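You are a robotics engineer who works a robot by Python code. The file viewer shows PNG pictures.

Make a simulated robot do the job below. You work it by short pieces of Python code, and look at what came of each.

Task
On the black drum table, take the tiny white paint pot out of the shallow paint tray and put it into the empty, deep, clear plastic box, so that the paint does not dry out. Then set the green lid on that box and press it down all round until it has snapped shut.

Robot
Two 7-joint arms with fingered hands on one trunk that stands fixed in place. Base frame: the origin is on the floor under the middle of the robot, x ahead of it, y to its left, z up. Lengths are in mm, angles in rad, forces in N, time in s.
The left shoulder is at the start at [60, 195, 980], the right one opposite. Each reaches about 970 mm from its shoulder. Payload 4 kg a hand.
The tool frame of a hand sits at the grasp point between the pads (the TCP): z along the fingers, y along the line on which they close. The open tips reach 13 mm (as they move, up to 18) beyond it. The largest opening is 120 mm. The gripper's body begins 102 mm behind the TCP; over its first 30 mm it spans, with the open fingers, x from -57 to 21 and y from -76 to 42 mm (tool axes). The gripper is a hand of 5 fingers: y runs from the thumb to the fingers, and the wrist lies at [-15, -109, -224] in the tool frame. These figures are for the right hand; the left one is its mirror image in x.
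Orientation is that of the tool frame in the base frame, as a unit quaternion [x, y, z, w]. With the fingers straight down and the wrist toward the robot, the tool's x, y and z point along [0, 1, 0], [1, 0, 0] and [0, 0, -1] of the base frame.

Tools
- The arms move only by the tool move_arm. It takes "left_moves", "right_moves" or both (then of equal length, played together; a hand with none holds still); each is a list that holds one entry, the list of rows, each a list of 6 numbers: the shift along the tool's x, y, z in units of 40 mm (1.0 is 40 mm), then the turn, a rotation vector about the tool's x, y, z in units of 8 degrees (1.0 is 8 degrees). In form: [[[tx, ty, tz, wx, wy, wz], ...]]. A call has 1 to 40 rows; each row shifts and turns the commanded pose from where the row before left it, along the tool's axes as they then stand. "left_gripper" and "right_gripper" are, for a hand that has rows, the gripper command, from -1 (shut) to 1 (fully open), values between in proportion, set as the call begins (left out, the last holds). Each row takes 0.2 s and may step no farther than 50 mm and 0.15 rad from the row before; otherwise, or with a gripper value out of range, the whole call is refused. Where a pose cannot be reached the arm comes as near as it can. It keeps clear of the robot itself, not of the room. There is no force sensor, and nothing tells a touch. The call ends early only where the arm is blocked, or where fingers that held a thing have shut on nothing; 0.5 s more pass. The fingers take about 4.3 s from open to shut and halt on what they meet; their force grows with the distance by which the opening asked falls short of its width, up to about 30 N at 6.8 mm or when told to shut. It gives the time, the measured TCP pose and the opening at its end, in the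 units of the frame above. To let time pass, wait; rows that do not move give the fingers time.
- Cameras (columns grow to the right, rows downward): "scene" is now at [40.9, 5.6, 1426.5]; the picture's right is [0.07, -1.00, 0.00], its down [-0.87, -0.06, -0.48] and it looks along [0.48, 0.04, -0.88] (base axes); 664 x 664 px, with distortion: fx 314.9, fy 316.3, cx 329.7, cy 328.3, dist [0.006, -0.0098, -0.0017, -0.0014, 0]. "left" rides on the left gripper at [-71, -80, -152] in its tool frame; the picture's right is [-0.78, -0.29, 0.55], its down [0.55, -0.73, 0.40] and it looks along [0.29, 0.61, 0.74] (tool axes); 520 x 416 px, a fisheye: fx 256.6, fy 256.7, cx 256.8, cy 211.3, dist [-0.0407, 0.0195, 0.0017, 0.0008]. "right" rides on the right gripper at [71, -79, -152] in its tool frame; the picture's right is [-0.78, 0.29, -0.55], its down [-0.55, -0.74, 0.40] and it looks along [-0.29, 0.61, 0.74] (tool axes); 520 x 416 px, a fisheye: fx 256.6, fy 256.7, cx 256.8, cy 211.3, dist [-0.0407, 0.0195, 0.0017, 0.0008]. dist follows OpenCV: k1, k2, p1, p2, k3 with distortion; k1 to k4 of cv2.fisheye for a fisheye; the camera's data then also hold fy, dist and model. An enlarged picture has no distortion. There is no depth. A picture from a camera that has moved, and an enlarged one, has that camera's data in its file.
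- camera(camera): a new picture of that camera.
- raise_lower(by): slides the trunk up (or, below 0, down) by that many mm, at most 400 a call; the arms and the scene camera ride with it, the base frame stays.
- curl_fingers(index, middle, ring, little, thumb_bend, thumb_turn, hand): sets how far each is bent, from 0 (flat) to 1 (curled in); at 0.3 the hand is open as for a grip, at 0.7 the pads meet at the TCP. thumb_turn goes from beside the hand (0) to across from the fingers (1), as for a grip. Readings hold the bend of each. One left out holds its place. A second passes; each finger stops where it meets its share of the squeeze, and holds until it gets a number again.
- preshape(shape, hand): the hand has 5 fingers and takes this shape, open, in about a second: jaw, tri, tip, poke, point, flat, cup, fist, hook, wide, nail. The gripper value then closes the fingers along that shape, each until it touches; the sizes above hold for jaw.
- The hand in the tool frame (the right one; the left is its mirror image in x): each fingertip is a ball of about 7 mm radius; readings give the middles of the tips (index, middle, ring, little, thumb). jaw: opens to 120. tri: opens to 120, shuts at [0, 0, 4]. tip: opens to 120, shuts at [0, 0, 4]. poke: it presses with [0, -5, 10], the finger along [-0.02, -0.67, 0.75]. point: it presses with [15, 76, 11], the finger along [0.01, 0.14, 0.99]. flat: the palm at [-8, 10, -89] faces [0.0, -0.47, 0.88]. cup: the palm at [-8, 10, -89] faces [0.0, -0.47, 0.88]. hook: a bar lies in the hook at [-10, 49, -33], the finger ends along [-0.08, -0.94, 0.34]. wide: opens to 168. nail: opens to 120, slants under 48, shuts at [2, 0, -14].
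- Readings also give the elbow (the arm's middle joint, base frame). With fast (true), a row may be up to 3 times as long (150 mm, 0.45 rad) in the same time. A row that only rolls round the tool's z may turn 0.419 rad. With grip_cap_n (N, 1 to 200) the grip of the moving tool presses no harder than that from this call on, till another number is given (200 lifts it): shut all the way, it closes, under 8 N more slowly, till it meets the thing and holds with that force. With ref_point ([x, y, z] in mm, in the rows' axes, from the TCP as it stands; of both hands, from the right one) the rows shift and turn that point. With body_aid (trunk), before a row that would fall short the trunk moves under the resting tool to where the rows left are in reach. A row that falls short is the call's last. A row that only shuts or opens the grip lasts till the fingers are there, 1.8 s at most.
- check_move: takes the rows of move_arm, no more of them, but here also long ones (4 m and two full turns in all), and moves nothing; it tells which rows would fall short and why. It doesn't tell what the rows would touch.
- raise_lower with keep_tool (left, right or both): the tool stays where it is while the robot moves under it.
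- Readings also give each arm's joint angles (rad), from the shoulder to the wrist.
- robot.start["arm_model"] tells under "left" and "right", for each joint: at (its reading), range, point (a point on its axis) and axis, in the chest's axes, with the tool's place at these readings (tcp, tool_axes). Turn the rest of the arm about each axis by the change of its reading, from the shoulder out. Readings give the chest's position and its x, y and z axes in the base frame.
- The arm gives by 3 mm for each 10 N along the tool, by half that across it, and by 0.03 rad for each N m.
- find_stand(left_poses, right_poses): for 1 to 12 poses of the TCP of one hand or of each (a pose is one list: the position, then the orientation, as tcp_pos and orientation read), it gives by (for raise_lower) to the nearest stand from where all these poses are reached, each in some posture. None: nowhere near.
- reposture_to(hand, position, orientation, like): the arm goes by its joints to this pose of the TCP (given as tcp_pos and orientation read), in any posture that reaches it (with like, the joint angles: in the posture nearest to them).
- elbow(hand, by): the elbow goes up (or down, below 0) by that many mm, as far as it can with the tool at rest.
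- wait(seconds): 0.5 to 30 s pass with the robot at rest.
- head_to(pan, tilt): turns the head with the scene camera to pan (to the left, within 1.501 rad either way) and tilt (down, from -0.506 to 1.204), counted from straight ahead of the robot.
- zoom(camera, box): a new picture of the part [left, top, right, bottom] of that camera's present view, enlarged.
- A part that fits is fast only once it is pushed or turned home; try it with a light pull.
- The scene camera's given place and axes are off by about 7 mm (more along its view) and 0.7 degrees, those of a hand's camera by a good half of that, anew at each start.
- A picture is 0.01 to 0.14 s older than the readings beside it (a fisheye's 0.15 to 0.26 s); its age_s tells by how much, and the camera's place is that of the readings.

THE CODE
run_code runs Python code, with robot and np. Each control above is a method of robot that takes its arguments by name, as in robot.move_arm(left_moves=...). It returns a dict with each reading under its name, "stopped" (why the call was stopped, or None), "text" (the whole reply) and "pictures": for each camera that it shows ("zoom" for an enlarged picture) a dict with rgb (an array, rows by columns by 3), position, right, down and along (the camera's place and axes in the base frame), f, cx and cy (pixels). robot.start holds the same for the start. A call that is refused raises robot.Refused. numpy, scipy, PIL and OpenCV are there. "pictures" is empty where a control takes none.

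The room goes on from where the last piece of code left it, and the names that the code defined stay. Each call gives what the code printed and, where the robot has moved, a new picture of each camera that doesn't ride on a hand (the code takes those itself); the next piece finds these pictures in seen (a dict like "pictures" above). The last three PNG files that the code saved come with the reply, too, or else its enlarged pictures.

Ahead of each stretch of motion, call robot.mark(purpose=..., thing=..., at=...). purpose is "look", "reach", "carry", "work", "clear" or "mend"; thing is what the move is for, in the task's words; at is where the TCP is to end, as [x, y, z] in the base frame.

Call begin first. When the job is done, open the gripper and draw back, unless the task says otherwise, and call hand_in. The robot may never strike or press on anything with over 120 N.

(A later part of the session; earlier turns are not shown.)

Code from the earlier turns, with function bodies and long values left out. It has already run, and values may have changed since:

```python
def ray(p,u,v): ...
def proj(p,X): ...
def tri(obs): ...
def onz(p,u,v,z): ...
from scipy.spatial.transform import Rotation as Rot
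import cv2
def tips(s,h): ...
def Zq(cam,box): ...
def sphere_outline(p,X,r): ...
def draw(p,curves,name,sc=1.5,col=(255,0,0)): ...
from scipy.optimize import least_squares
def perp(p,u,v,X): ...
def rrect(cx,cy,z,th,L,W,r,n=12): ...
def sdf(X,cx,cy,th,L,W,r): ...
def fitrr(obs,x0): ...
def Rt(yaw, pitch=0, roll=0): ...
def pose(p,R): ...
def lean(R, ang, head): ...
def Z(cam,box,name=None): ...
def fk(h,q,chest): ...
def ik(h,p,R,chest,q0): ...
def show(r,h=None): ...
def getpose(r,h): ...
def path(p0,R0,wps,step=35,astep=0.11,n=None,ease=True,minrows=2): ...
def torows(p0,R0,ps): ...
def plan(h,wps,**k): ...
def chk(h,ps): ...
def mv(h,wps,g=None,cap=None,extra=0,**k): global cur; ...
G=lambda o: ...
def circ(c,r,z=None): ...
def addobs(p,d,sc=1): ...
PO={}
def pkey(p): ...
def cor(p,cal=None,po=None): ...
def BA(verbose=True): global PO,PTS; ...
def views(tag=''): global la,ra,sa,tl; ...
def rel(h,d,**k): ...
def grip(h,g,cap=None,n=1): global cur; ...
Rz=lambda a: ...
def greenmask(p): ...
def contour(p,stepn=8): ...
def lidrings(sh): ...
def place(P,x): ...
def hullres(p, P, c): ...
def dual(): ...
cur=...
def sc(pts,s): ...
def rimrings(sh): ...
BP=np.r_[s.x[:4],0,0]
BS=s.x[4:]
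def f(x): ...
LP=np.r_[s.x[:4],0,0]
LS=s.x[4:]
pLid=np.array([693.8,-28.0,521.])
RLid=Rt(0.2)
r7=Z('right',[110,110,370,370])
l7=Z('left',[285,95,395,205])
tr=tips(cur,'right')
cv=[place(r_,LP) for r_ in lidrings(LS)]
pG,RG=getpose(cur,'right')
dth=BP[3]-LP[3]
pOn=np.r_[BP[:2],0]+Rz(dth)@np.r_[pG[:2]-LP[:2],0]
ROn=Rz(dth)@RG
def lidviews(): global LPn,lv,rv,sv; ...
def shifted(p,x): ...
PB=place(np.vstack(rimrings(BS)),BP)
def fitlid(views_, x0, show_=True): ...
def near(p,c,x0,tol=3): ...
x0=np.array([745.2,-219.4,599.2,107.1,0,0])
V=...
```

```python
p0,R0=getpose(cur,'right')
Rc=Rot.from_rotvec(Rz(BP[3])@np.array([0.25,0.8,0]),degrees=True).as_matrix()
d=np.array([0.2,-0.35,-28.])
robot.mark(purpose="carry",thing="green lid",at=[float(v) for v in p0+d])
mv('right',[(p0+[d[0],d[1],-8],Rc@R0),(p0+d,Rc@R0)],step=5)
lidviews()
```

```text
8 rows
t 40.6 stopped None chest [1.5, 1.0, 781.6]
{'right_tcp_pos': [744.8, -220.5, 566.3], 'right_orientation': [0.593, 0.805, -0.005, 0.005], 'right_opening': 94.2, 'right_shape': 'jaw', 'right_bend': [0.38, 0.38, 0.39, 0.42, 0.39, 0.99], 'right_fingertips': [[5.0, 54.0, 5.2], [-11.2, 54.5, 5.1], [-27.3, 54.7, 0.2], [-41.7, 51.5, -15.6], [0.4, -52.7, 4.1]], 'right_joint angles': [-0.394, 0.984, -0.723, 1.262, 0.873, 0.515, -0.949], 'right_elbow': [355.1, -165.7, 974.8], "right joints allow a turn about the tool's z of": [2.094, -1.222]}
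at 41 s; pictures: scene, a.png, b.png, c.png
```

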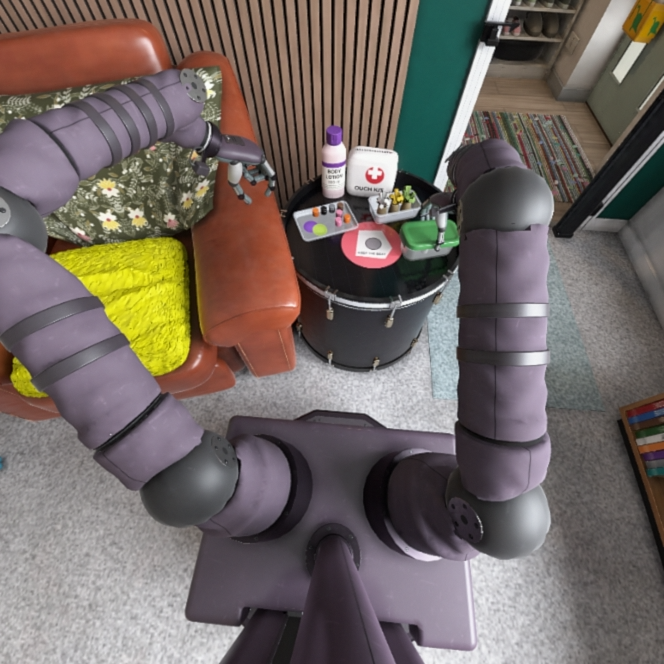

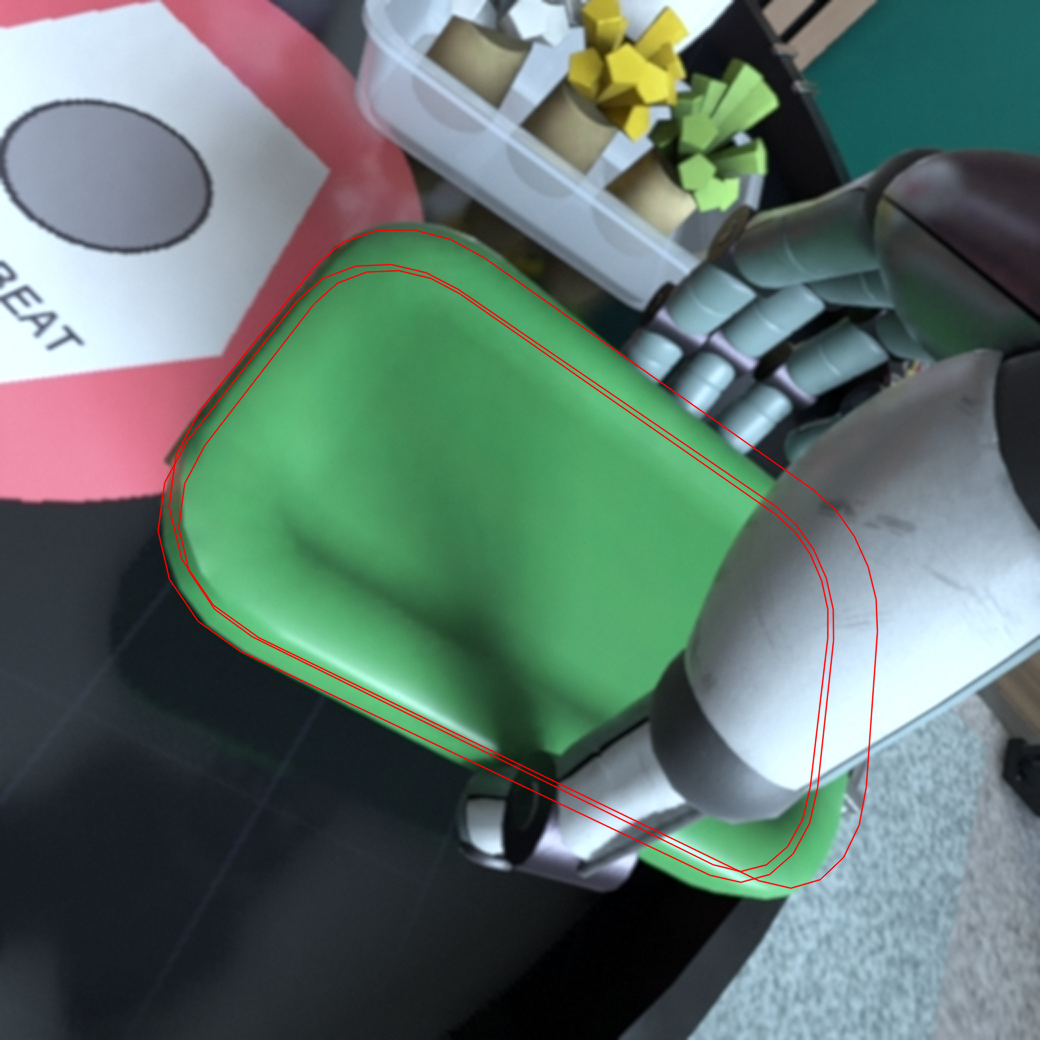

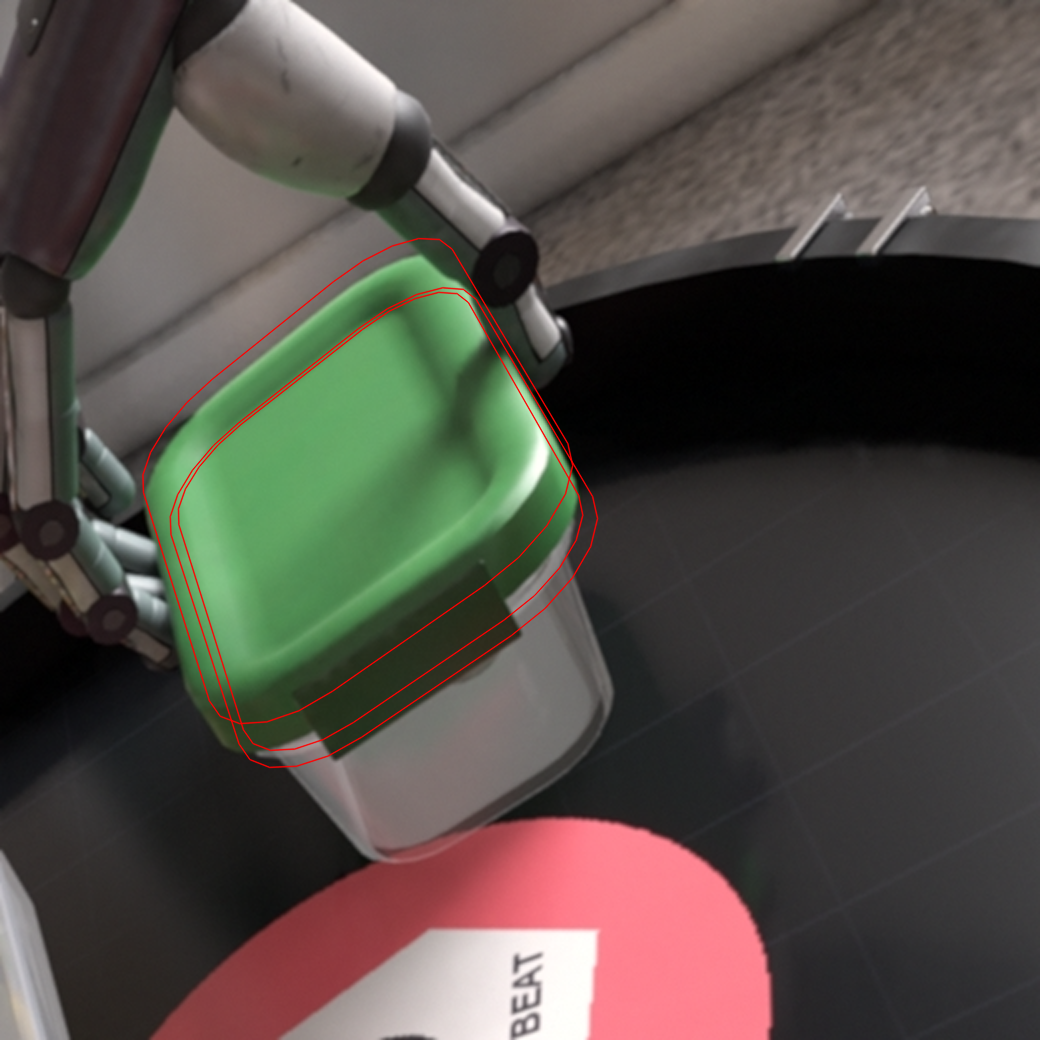

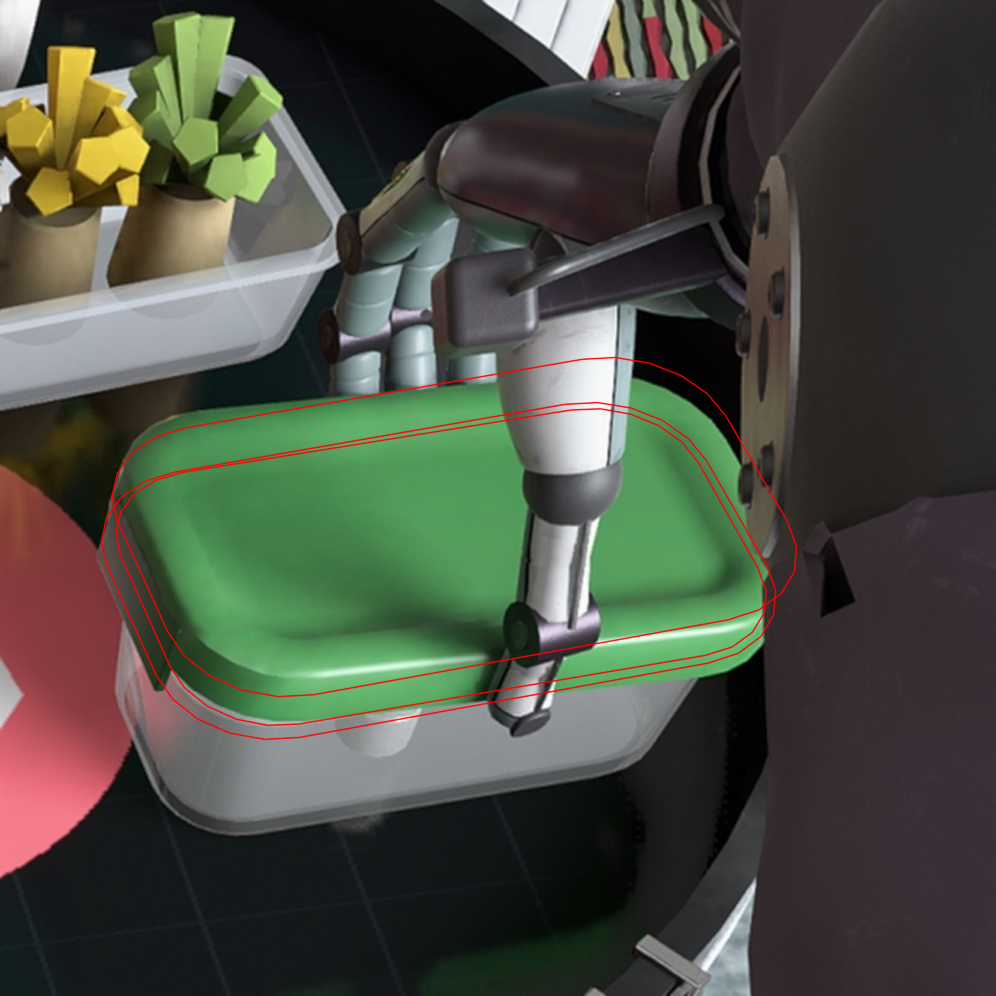

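```python
OFF={'left':np.array([1.93,-1.67,1.81,0.14,-0.03,-0.1]),'scene':np.array([0.31,-0.74,-1.64,0.01,-0.06,0.11])}
REF={'left':shifted(V[0][0],OFF['left']),'scene':shifted(V[1][0],OFF['scene'])}
def asref(p,regions):
    # align to the earlier picture from the same (resting) camera by the static background
    r=REF[p['cam']];sh=[]
    for x0_,y0_,x1_,y1_ in regions:
        a=cv2.cvtColor(r['rgb'],cv2.COLOR_RGB2GRAY)[y0_:y1_,x0_:x1_].astype(np.float32);b=cv2.cvtColor(p['rgb'],cv2.COLOR_RGB2GRAY)[y0_:y1_,x0_:x1_].astype(np.float32)
        w=np.eye(2,3,dtype=np.float32);_,w=cv2.findTransformECC(a,b,w,cv2.MOTION_TRANSLATION);sh.append(w[:,2])
    sh=np.mean(sh,0);q=dict(r);q['rgb']=p['rgb'];q['cx']=r['cx']+sh[0];q['cy']=r['cy']+sh[1];print(p['cam'],'shift',sh);return q
def fit2(x0,extra=None,tol=4,names='ab'):
    qs=[asref(lv,[(130,435,420,520)]),asref(sv,[(0,140,190,270)])]
    x=np.array(x0,float)
    for t in (8,tol,2):
        cs=[]
        for q in qs:
            c=contour(q,5);cs.append(c[abs(hullres(q,place(np.vstack(lidrings(LS)),x),c))<t])
        s=least_squares(lambda x:np.concatenate([hullres(q,place(np.vstack(lidrings(LS)),x),c) for q,c in zip(qs,cs)]),x,loss='cauchy',f_scale=0.5);x=s.x
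    print('lid',x,'rel box',Rz(-BP[3])@(x[:3]-BP[:3]),'dyaw',round(x[3]-BP[3],2),'med',np.median(abs(s.fun)))
    for nm,pt in dict(Lend=[LS[0]/2,0,-LS[3]],Rend=[-LS[0]/2,0,-LS[3]],near=[0,LS[1]/2,-LS[3]],far=[0,-LS[1]/2,-LS[3]]).items():
        print(nm,'skirt bottom rel rim',Rz(-BP[3])@(place(np.array([pt]),x)[0]-BP[:3]))
    for q,n in zip(qs,names): draw(q,[place(r_,x) for r_ in lidrings(LS)[1:]],n,1040/q['rgb'].shape[1])
    return x
xl=fit2([745.4,-219,572,107.1,0,-6])
le=Z('left',[295,92,340,137]);draw(le,[],'c',2);
```

```text
left shift [0.28 0.2 ]
scene shift [-0.92  1.21]
lid [ 746.7  -222.87  575.03  106.94    0.25   -4.5 ] rel box [-3.01 -0.37 14.16] dyaw -0.18 med 0.23900022691814238
Lend skirt bottom rel rim [82.31 -0.57  2.46]
Rend skirt bottom rel rim [-85.44  -0.02 -10.74]
near skirt bottom rel rim [-1.42 47.93 -3.93]
far skirt bottom rel rim [ -1.71 -48.52  -4.35]
at 41 s; pictures: a.png, b.png, c.png
```

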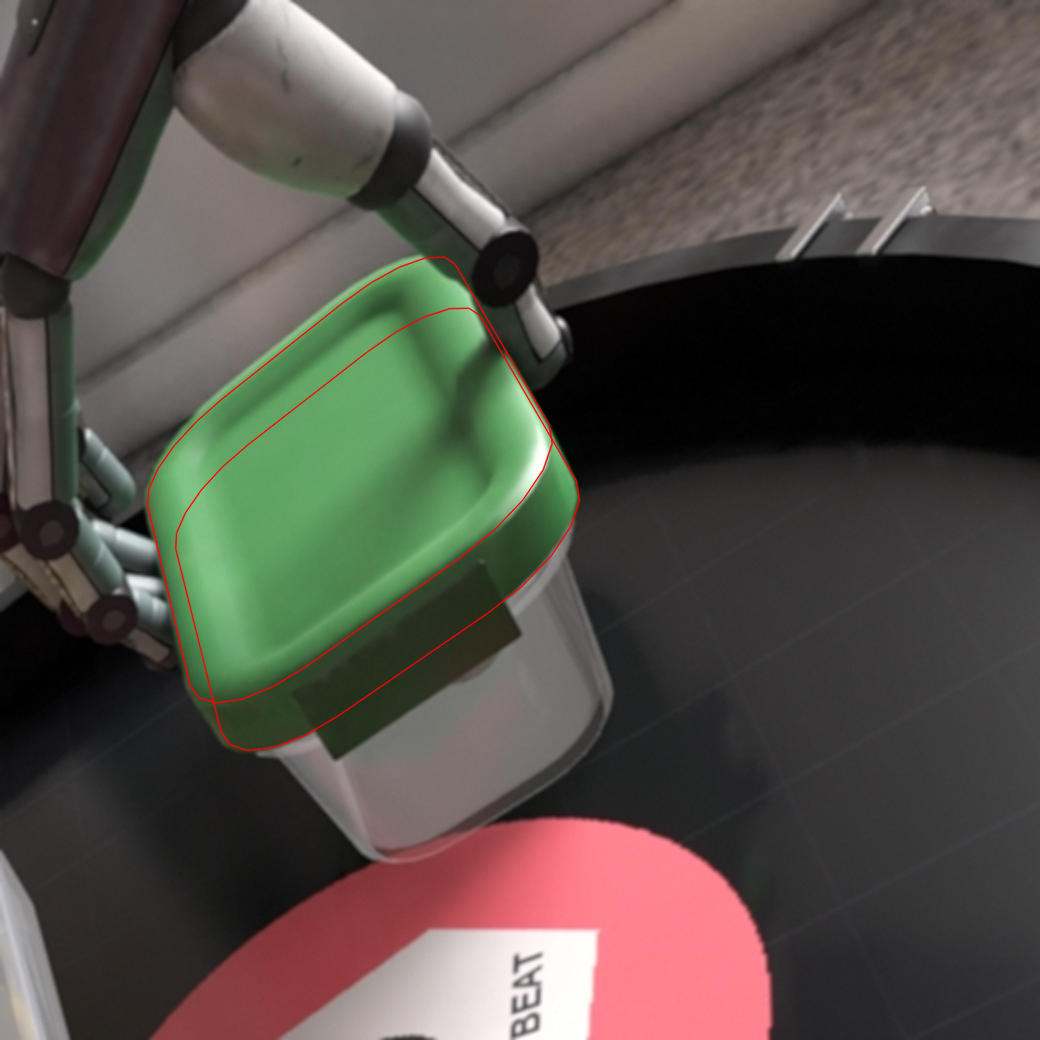

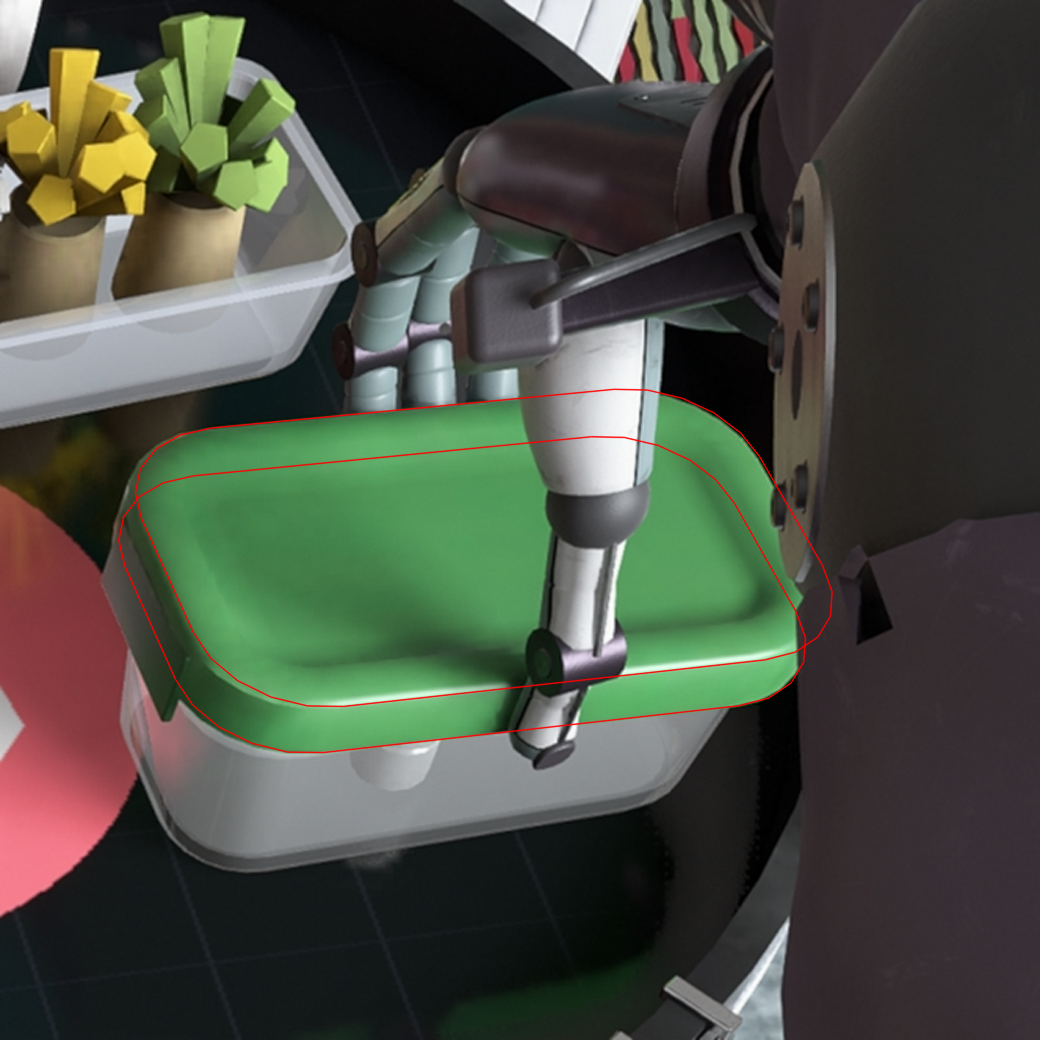

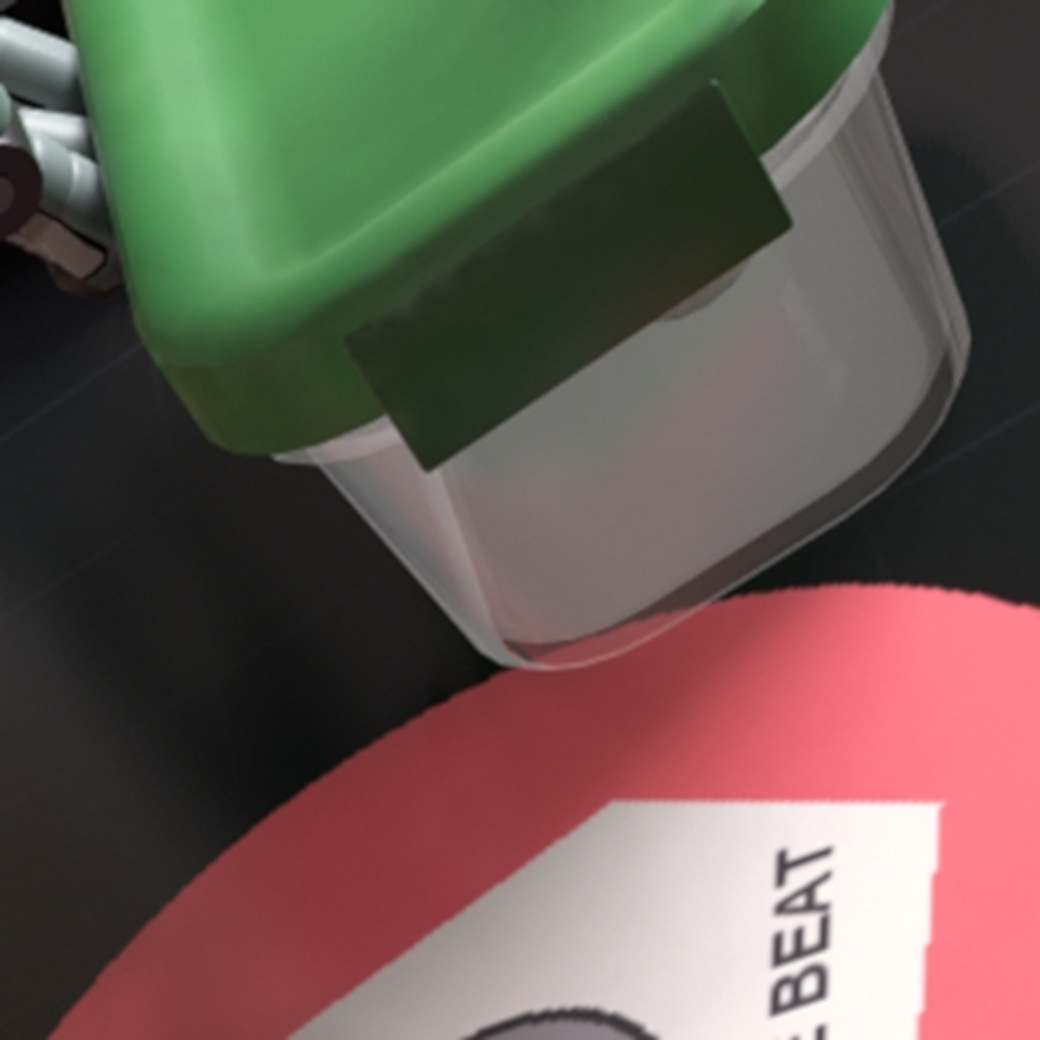

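```python
p0,R0=getpose(cur,'right')
eL=Rz(BP[3])@np.array([1.,0,0]);eA=Rz(BP[3])@np.array([0,1.,0])
p1=p0+[0,0,4.5];p2=p1+2.8*eL+0.2*eA
Q=BP[:3]-83*eL
Rr=Rot.from_rotvec(eA*4.5,degrees=True).as_matrix()
p3=Q+Rr@(p2-Q);print(p0,p3)
robot.mark(purpose="mend",thing="green lid",at=[float(v) for v in p3])
ps=[(p0+[0,0,2.5],R0),(p1,R0),(p2,R0),(p2,R0)]
for f_ in (.2,.45,.75,1):
    Rf=Rot.from_rotvec(eA*4.5*f_,degrees=True).as_matrix();ps.append((Q+Rf@(p2-Q),Rf@R0))
cur=robot.move_arm(right_moves=[torows(p0,R0,ps)]);show(cur,'right')
def look(x0):
    global lv,sv,rv,le
    lv=Z('left',[280,50,370,140]);sv=Z('scene',[390,185,480,275])
    x=fit2(x0)
    le=Z('left',[295,92,340,137]);draw(le,[],'c',2);return x
xl=look([745.4,-220,571,107.1,0,-1])
```

```text
[ 744.8 -220.5  566.3] [ 743.63 -217.39  564.05]
t 42.6 stopped None chest [1.6, 1.0, 781.5]
{'right_tcp_pos': [745.7, -217.6, 561.9], 'right_orientation': [0.594, 0.803, -0.028, 0.039], 'right_opening': 94.1, 'right_shape': 'jaw', 'right_bend': [0.38, 0.38, 0.39, 0.42, 0.39, 0.98], 'right_fingertips': [[4.7, 54.9, 4.3], [-11.2, 54.5, 5.1], [-27.2, 53.8, 0.3], [-41.7, 51.5, -15.6], [0.7, -53.3, 3.7]], 'right_joint angles': [-0.454, 1.0, -0.752, 1.309, 0.855, 0.433, -0.944], 'right_elbow': [348.6, -144.7, 975.3], "right joints allow a turn about the tool's z of": [2.094, -1.222]}
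left shift [1.73 0.87]
scene shift [-0.97  1.03]
lid [ 745.79 -218.46  571.2   106.49   -0.2    -0.11] rel box [ 1.47 -0.8  10.34] dyaw -0.63 med 0.26913426029576326
Lend skirt bottom rel rim [85.64 -1.78 -7.86]
Rend skirt bottom rel rim [-82.62   0.06  -8.18]
near skirt bottom rel rim [ 2.04 47.36 -8.19]
far skirt bottom rel rim [  0.98 -49.09  -7.85]
at 43 s; pictures: scene, a.png, b.png, c.png
```

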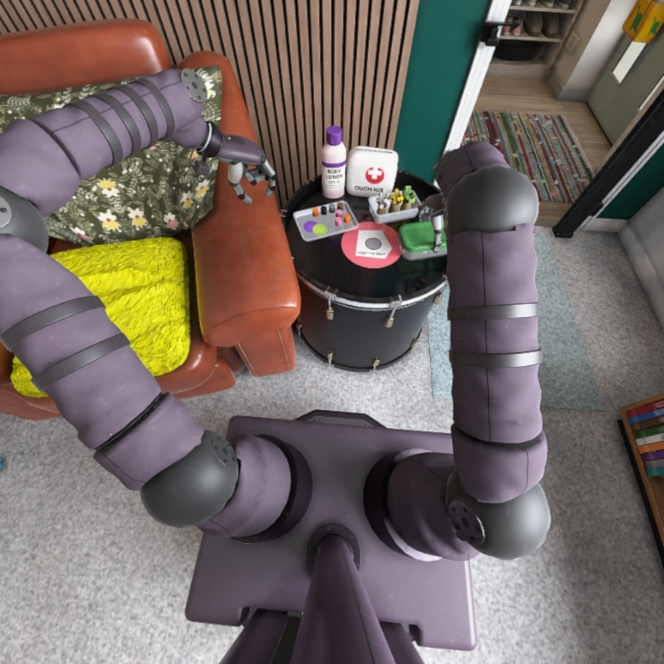

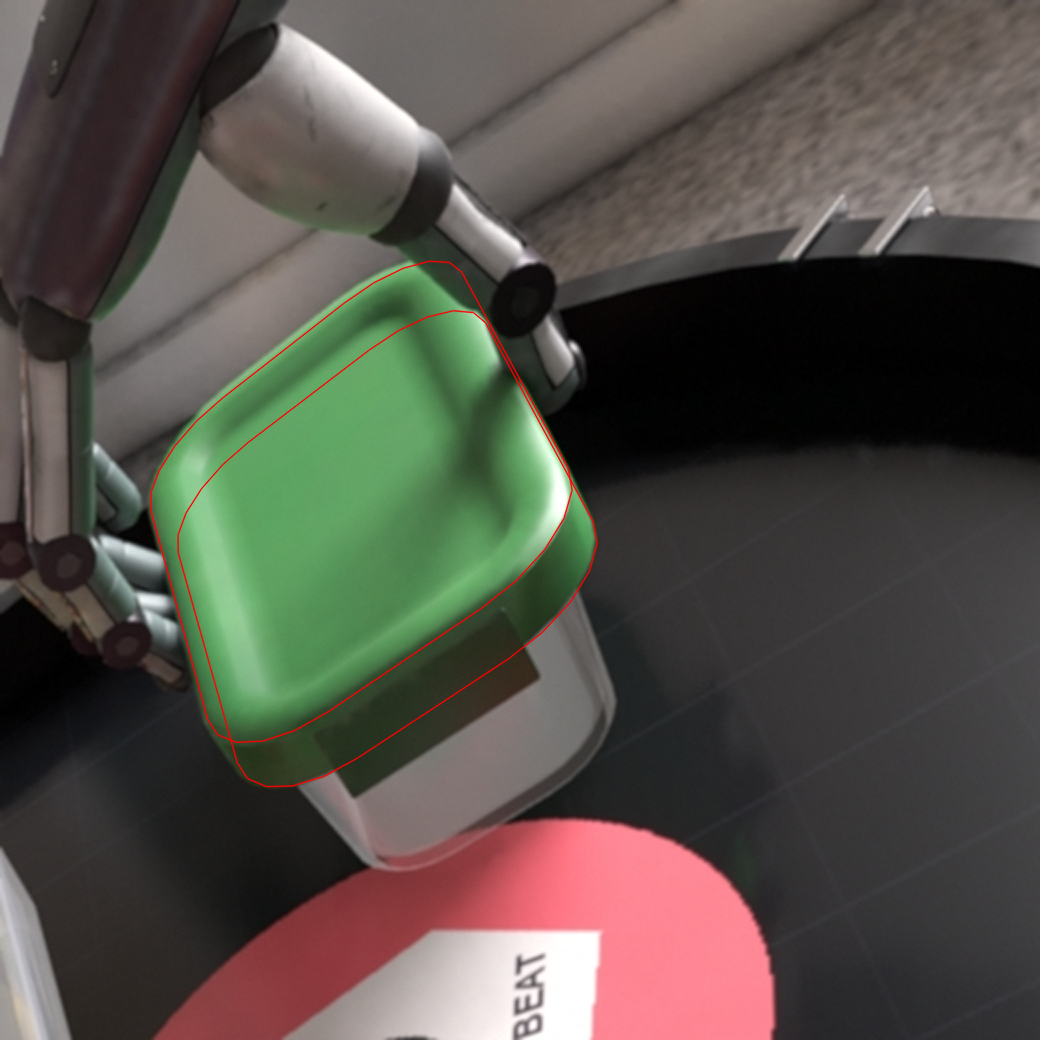

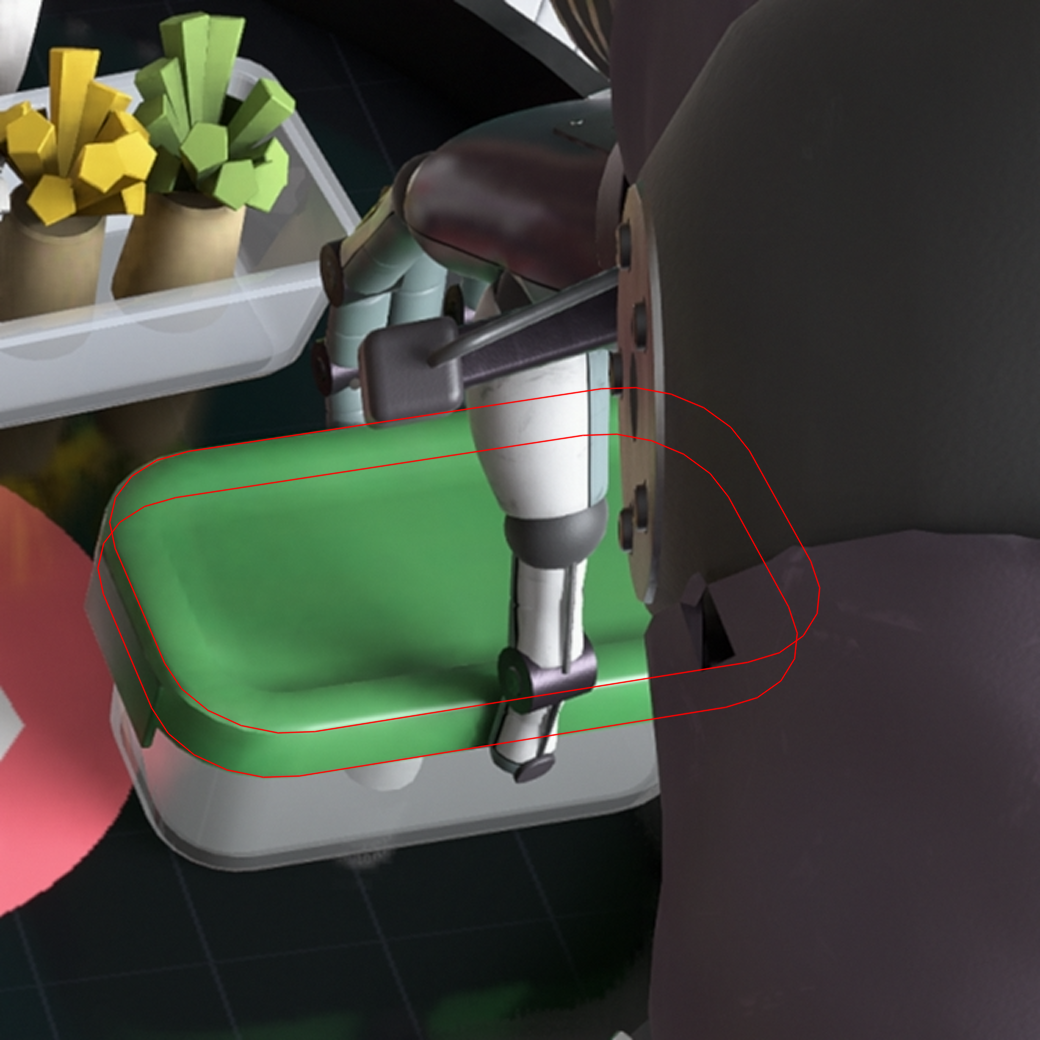

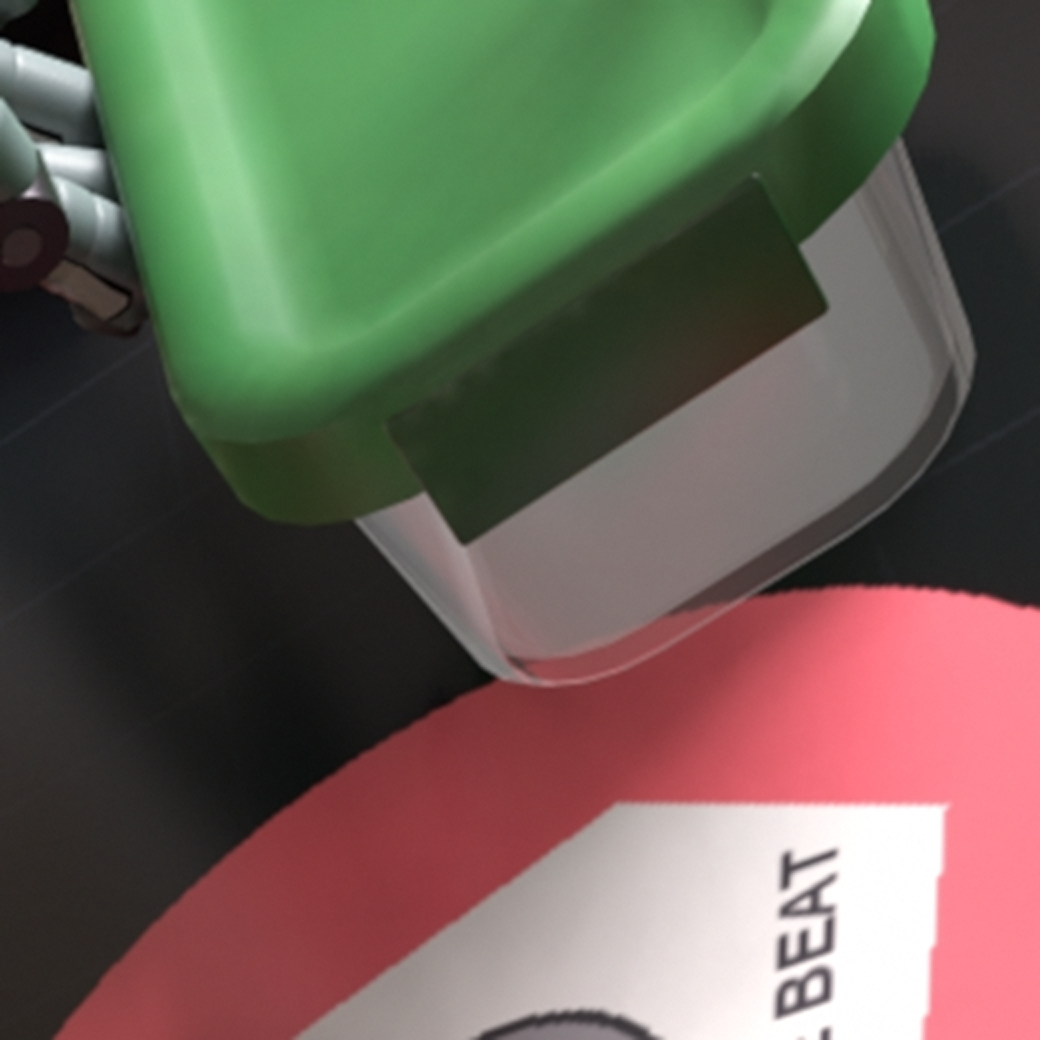

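```python
p0,R0=getpose(cur,'right')
robot.mark(purpose="carry",thing="green lid",at=[float(v) for v in p0+[0,0,-5]])
rel('right',[0,0,-5],step=2.5)
xl=look([745.8,-218.5,567,106.5,0,0])
```

```text
2 rows
t 43.3 stopped None chest [1.3, 1.1, 781.6]
{'right_tcp_pos': [745.6, -218.2, 561.3], 'right_orientation': [0.594, 0.803, -0.028, 0.04], 'right_opening': 93.7, 'right_shape': 'jaw', 'right_bend': [0.39, 0.38, 0.39, 0.42, 0.39, 0.98], 'right_fingertips': [[4.7, 54.9, 4.3], [-11.1, 54.0, 4.8], [-27.2, 53.8, 0.3], [-41.7, 51.5, -15.6], [0.7, -53.3, 3.7]], 'right_joint angles': [-0.45, 1.002, -0.75, 1.309, 0.855, 0.428, -0.948], 'right_elbow': [354.5, -148.0, 973.9], "right joints allow a turn about the tool's z of": [2.094, -1.222]}
left shift [1.81 0.69]
scene shift [-1.14  1.55]
lid [ 745.74 -218.32  571.25  106.45   -0.29   -0.21] rel box [ 1.62 -0.79 10.39] dyaw -0.67 med 0.21745624473452554
Lend skirt bottom rel rim [85.81 -1.87 -7.66]
Rend skirt bottom rel rim [-82.44   0.09  -8.29]
near skirt bottom rel rim [ 2.25 47.33 -8.22]
far skirt bottom rel rim [  1.13 -49.11  -7.73]
at 43 s; pictures: scene, a.png, b.png, c.png
```

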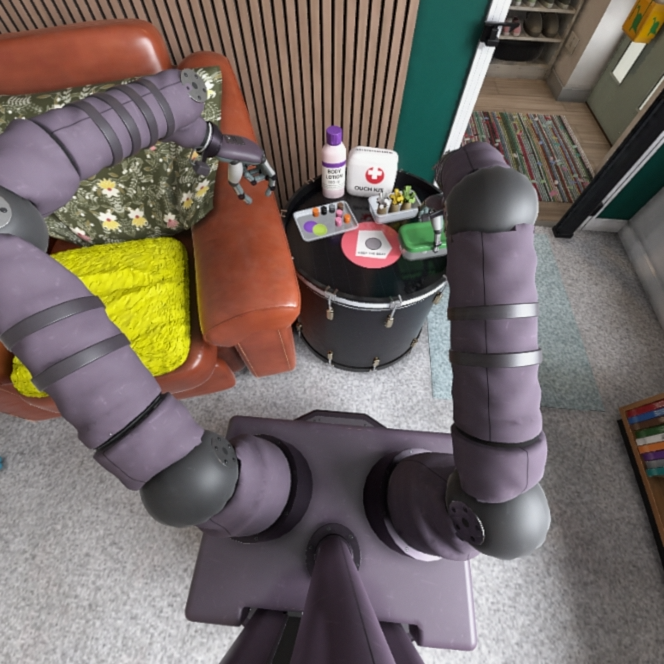

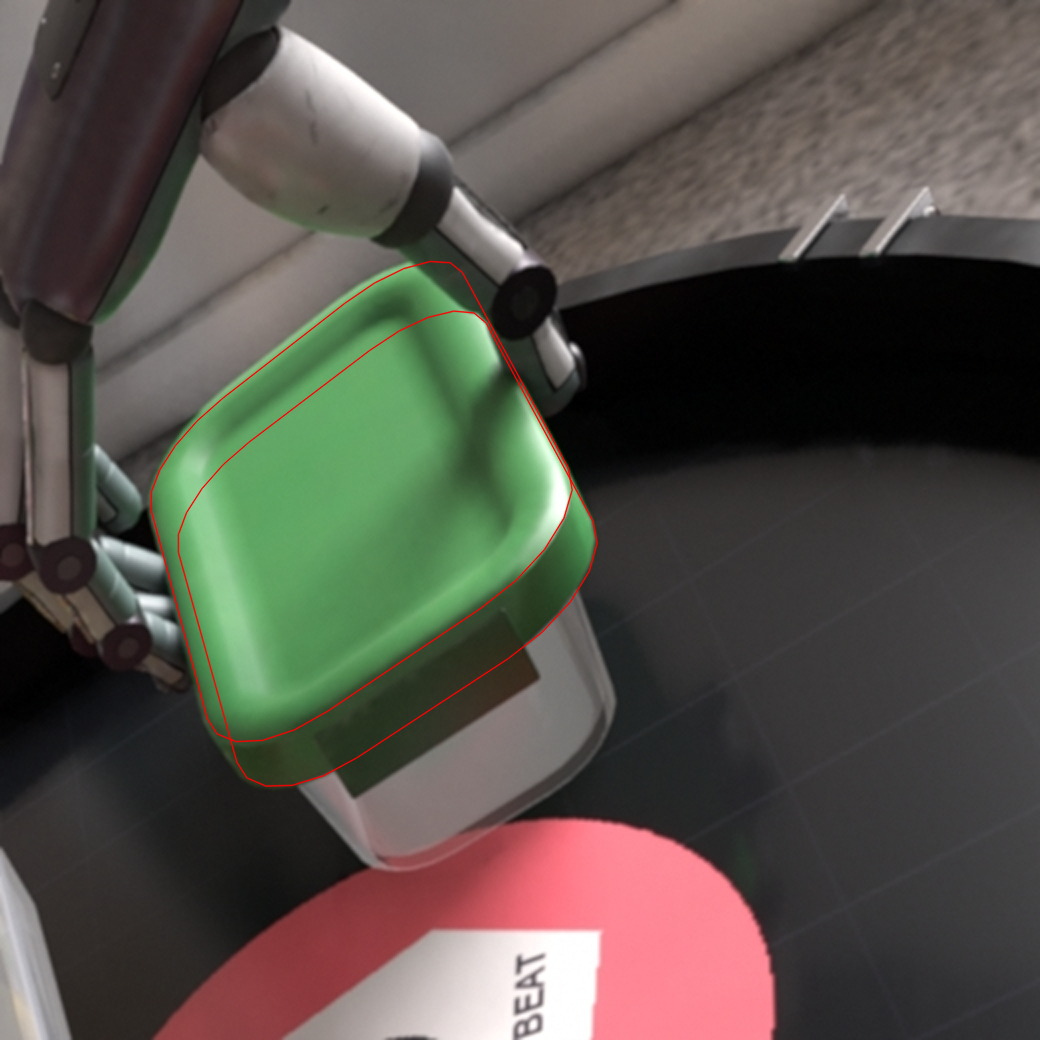

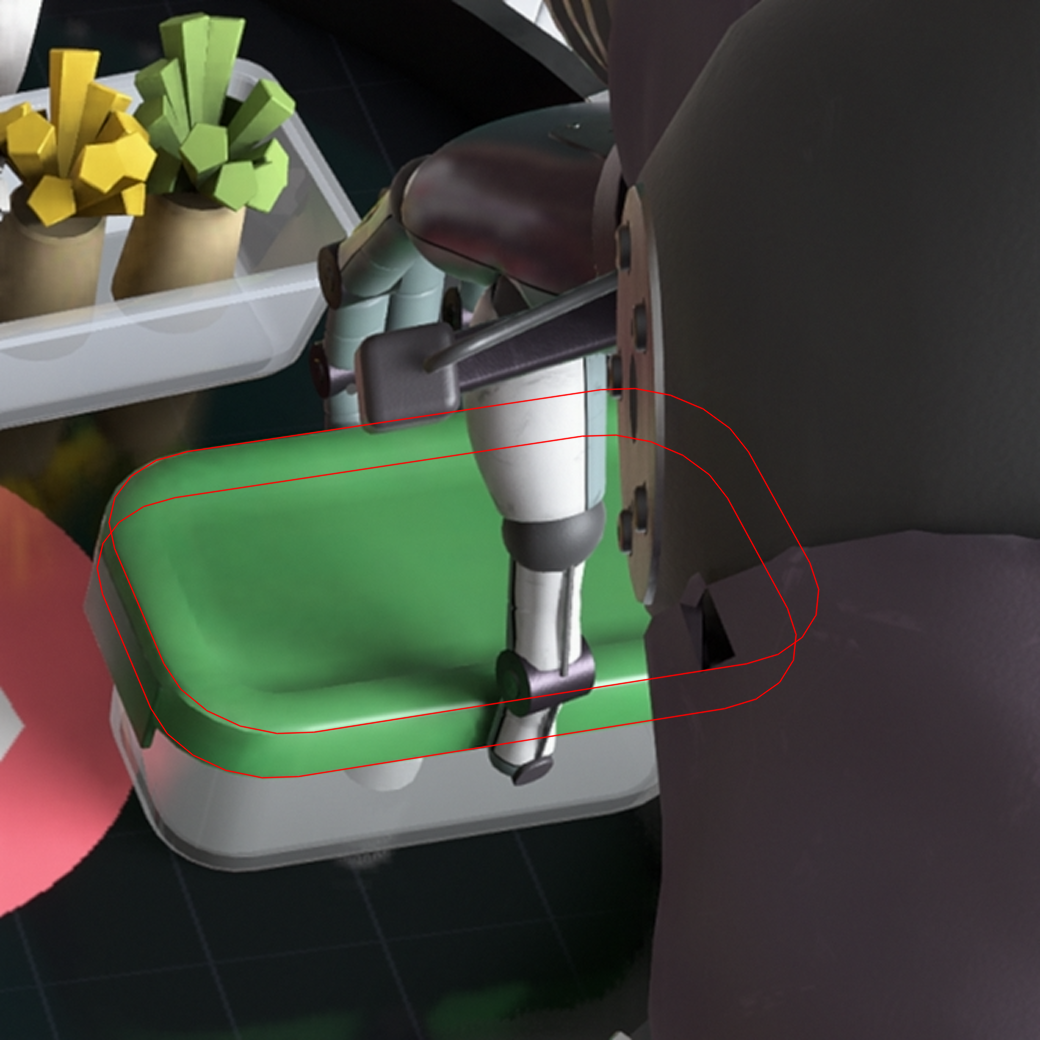

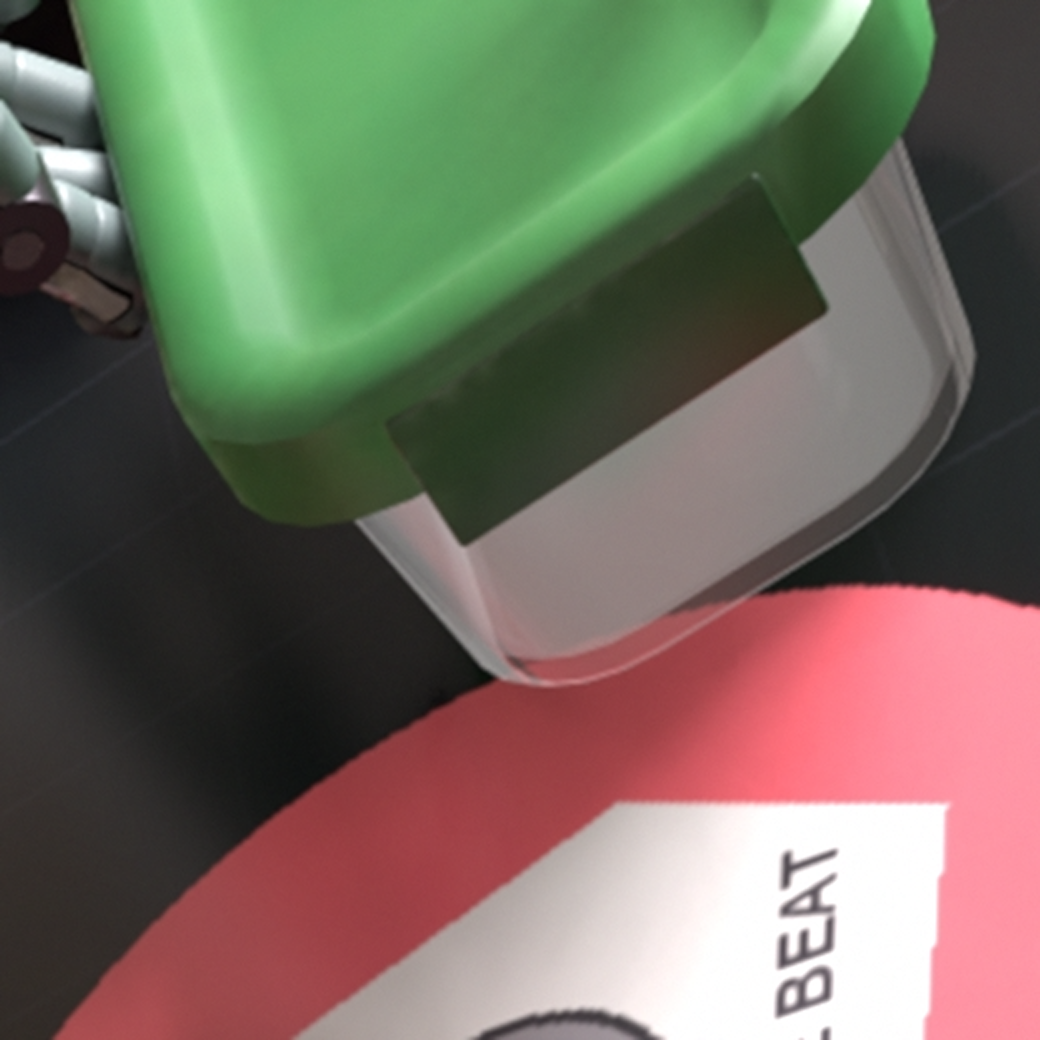

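```python
XL0=xl.copy()
C=np.array([xl[0],xl[1],0]);eL=Rz(xl[3])@np.array([1.,0,0]);eA=Rz(xl[3])@np.array([0,1.,0]);RP=Rt(xl[3]-90)
up=lambda z:np.array([0,0,z],float)
p0,R0=getpose(cur,'right')
robot.mark(purpose="clear",thing="green lid",at=[float(p0[0]),float(p0[1]),594])
ps=[(p0+up(3),R0),(p0+up(4.5),R0),(p0+up(4.5),R0),(p0+up(9),R0),(p0+up(19),R0),(p0+up(30),R0),(p0+up(37),R0)]
cur=robot.move_arm(right_moves=[torows(p0,R0,ps)],right_gripper=G(110));show(cur,'right')
robot.mark(purpose="reach",thing="green lid",at=[float(v) for v in C+56*eL+up(588)])
mv('right',[(C+40*eL+up(596),RP),(C+56*eL+up(589),RP)],g=G(63),cap=200,n=9)
xl=look(XL0);print(tips(cur,'right'));print([(Rz(-xl[3])@(t-xl[:3])).round(1) for t in tips(cur,'right')])
```

```text
t 45.1 stopped None chest [1.8, 1.0, 781.5]
{'right_tcp_pos': [743.2, -217.0, 592.1], 'right_orientation': [0.593, 0.804, -0.028, 0.038], 'right_opening': 107.3, 'right_shape': 'jaw', 'right_bend': [0.33, 0.33, 0.33, 0.34, 0.35, 0.98], 'right_fingertips': [[6.6, 61.7, 4.2], [-10.6, 61.8, 5.2], [-28.2, 63.0, 0.6], [-42.4, 63.4, -15.4], [0.0, -62.9, 4.0]], 'right_joint angles': [-0.499, 0.967, -0.798, 1.314, 0.81, 0.478, -0.887], 'right_elbow': [340.7, -143.3, 991.5], "right joints allow a turn about the tool's z of": [2.094, -1.222]}
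9 rows
t 47.3 stopped None chest [1.8, 1.1, 781.6]
{'right_tcp_pos': [732.3, -164.7, 590.8], 'right_orientation': [0.599, 0.801, 0.0, -0.001], 'right_opening': 62.1, 'right_shape': 'jaw', 'right_bend': [0.49, 0.49, 0.49, 0.49, 0.5, 1.0], 'right_fingertips': [[5.6, 38.3, 3.8], [-10.8, 38.6, 4.5], [-28.2, 40.0, 1.3], [-42.2, 41.2, -14.5], [0.3, -39.7, 4.2]], 'right_joint angles': [-0.553, 0.967, -0.784, 1.346, 0.866, 0.492, -0.84], 'right_elbow': [333.5, -127.9, 997.4], "right joints allow a turn about the tool's z of": [2.094, -1.396]}
left shift [1.82 0.37]
scene shift [-5.2   2.68]
lid [ 745.49 -219.23  571.43  106.78   -0.47   -0.51] rel box [ 0.83 -0.28 10.56] dyaw -0.34 med 0.1988082767170636
Lend skirt bottom rel rim [85.12 -0.92 -7.05]
Rend skirt bottom rel rim [-83.14   0.05  -8.54]
near skirt bottom rel rim [ 1.27 47.79 -8.19]
far skirt bottom rel rim [  0.7  -48.66  -7.4 ]
[[ 767.45 -148.5   586.96]
 [ 772.37 -164.14  586.24]
 [ 778.64 -180.44  589.41]
 [ 783.77 -193.55  605.18]
 [ 694.13 -175.63  586.65]]
[array([ 61.4, -41.4,  15.5]), array([ 45. , -41.6,  14.8]), array([ 27.6, -42.9,  18. ]), array([ 13.5, -44.1,  33.8]), array([56.6, 36.6, 15.2])]
at 47 s; pictures: scene, a.png, b.png, c.png
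```

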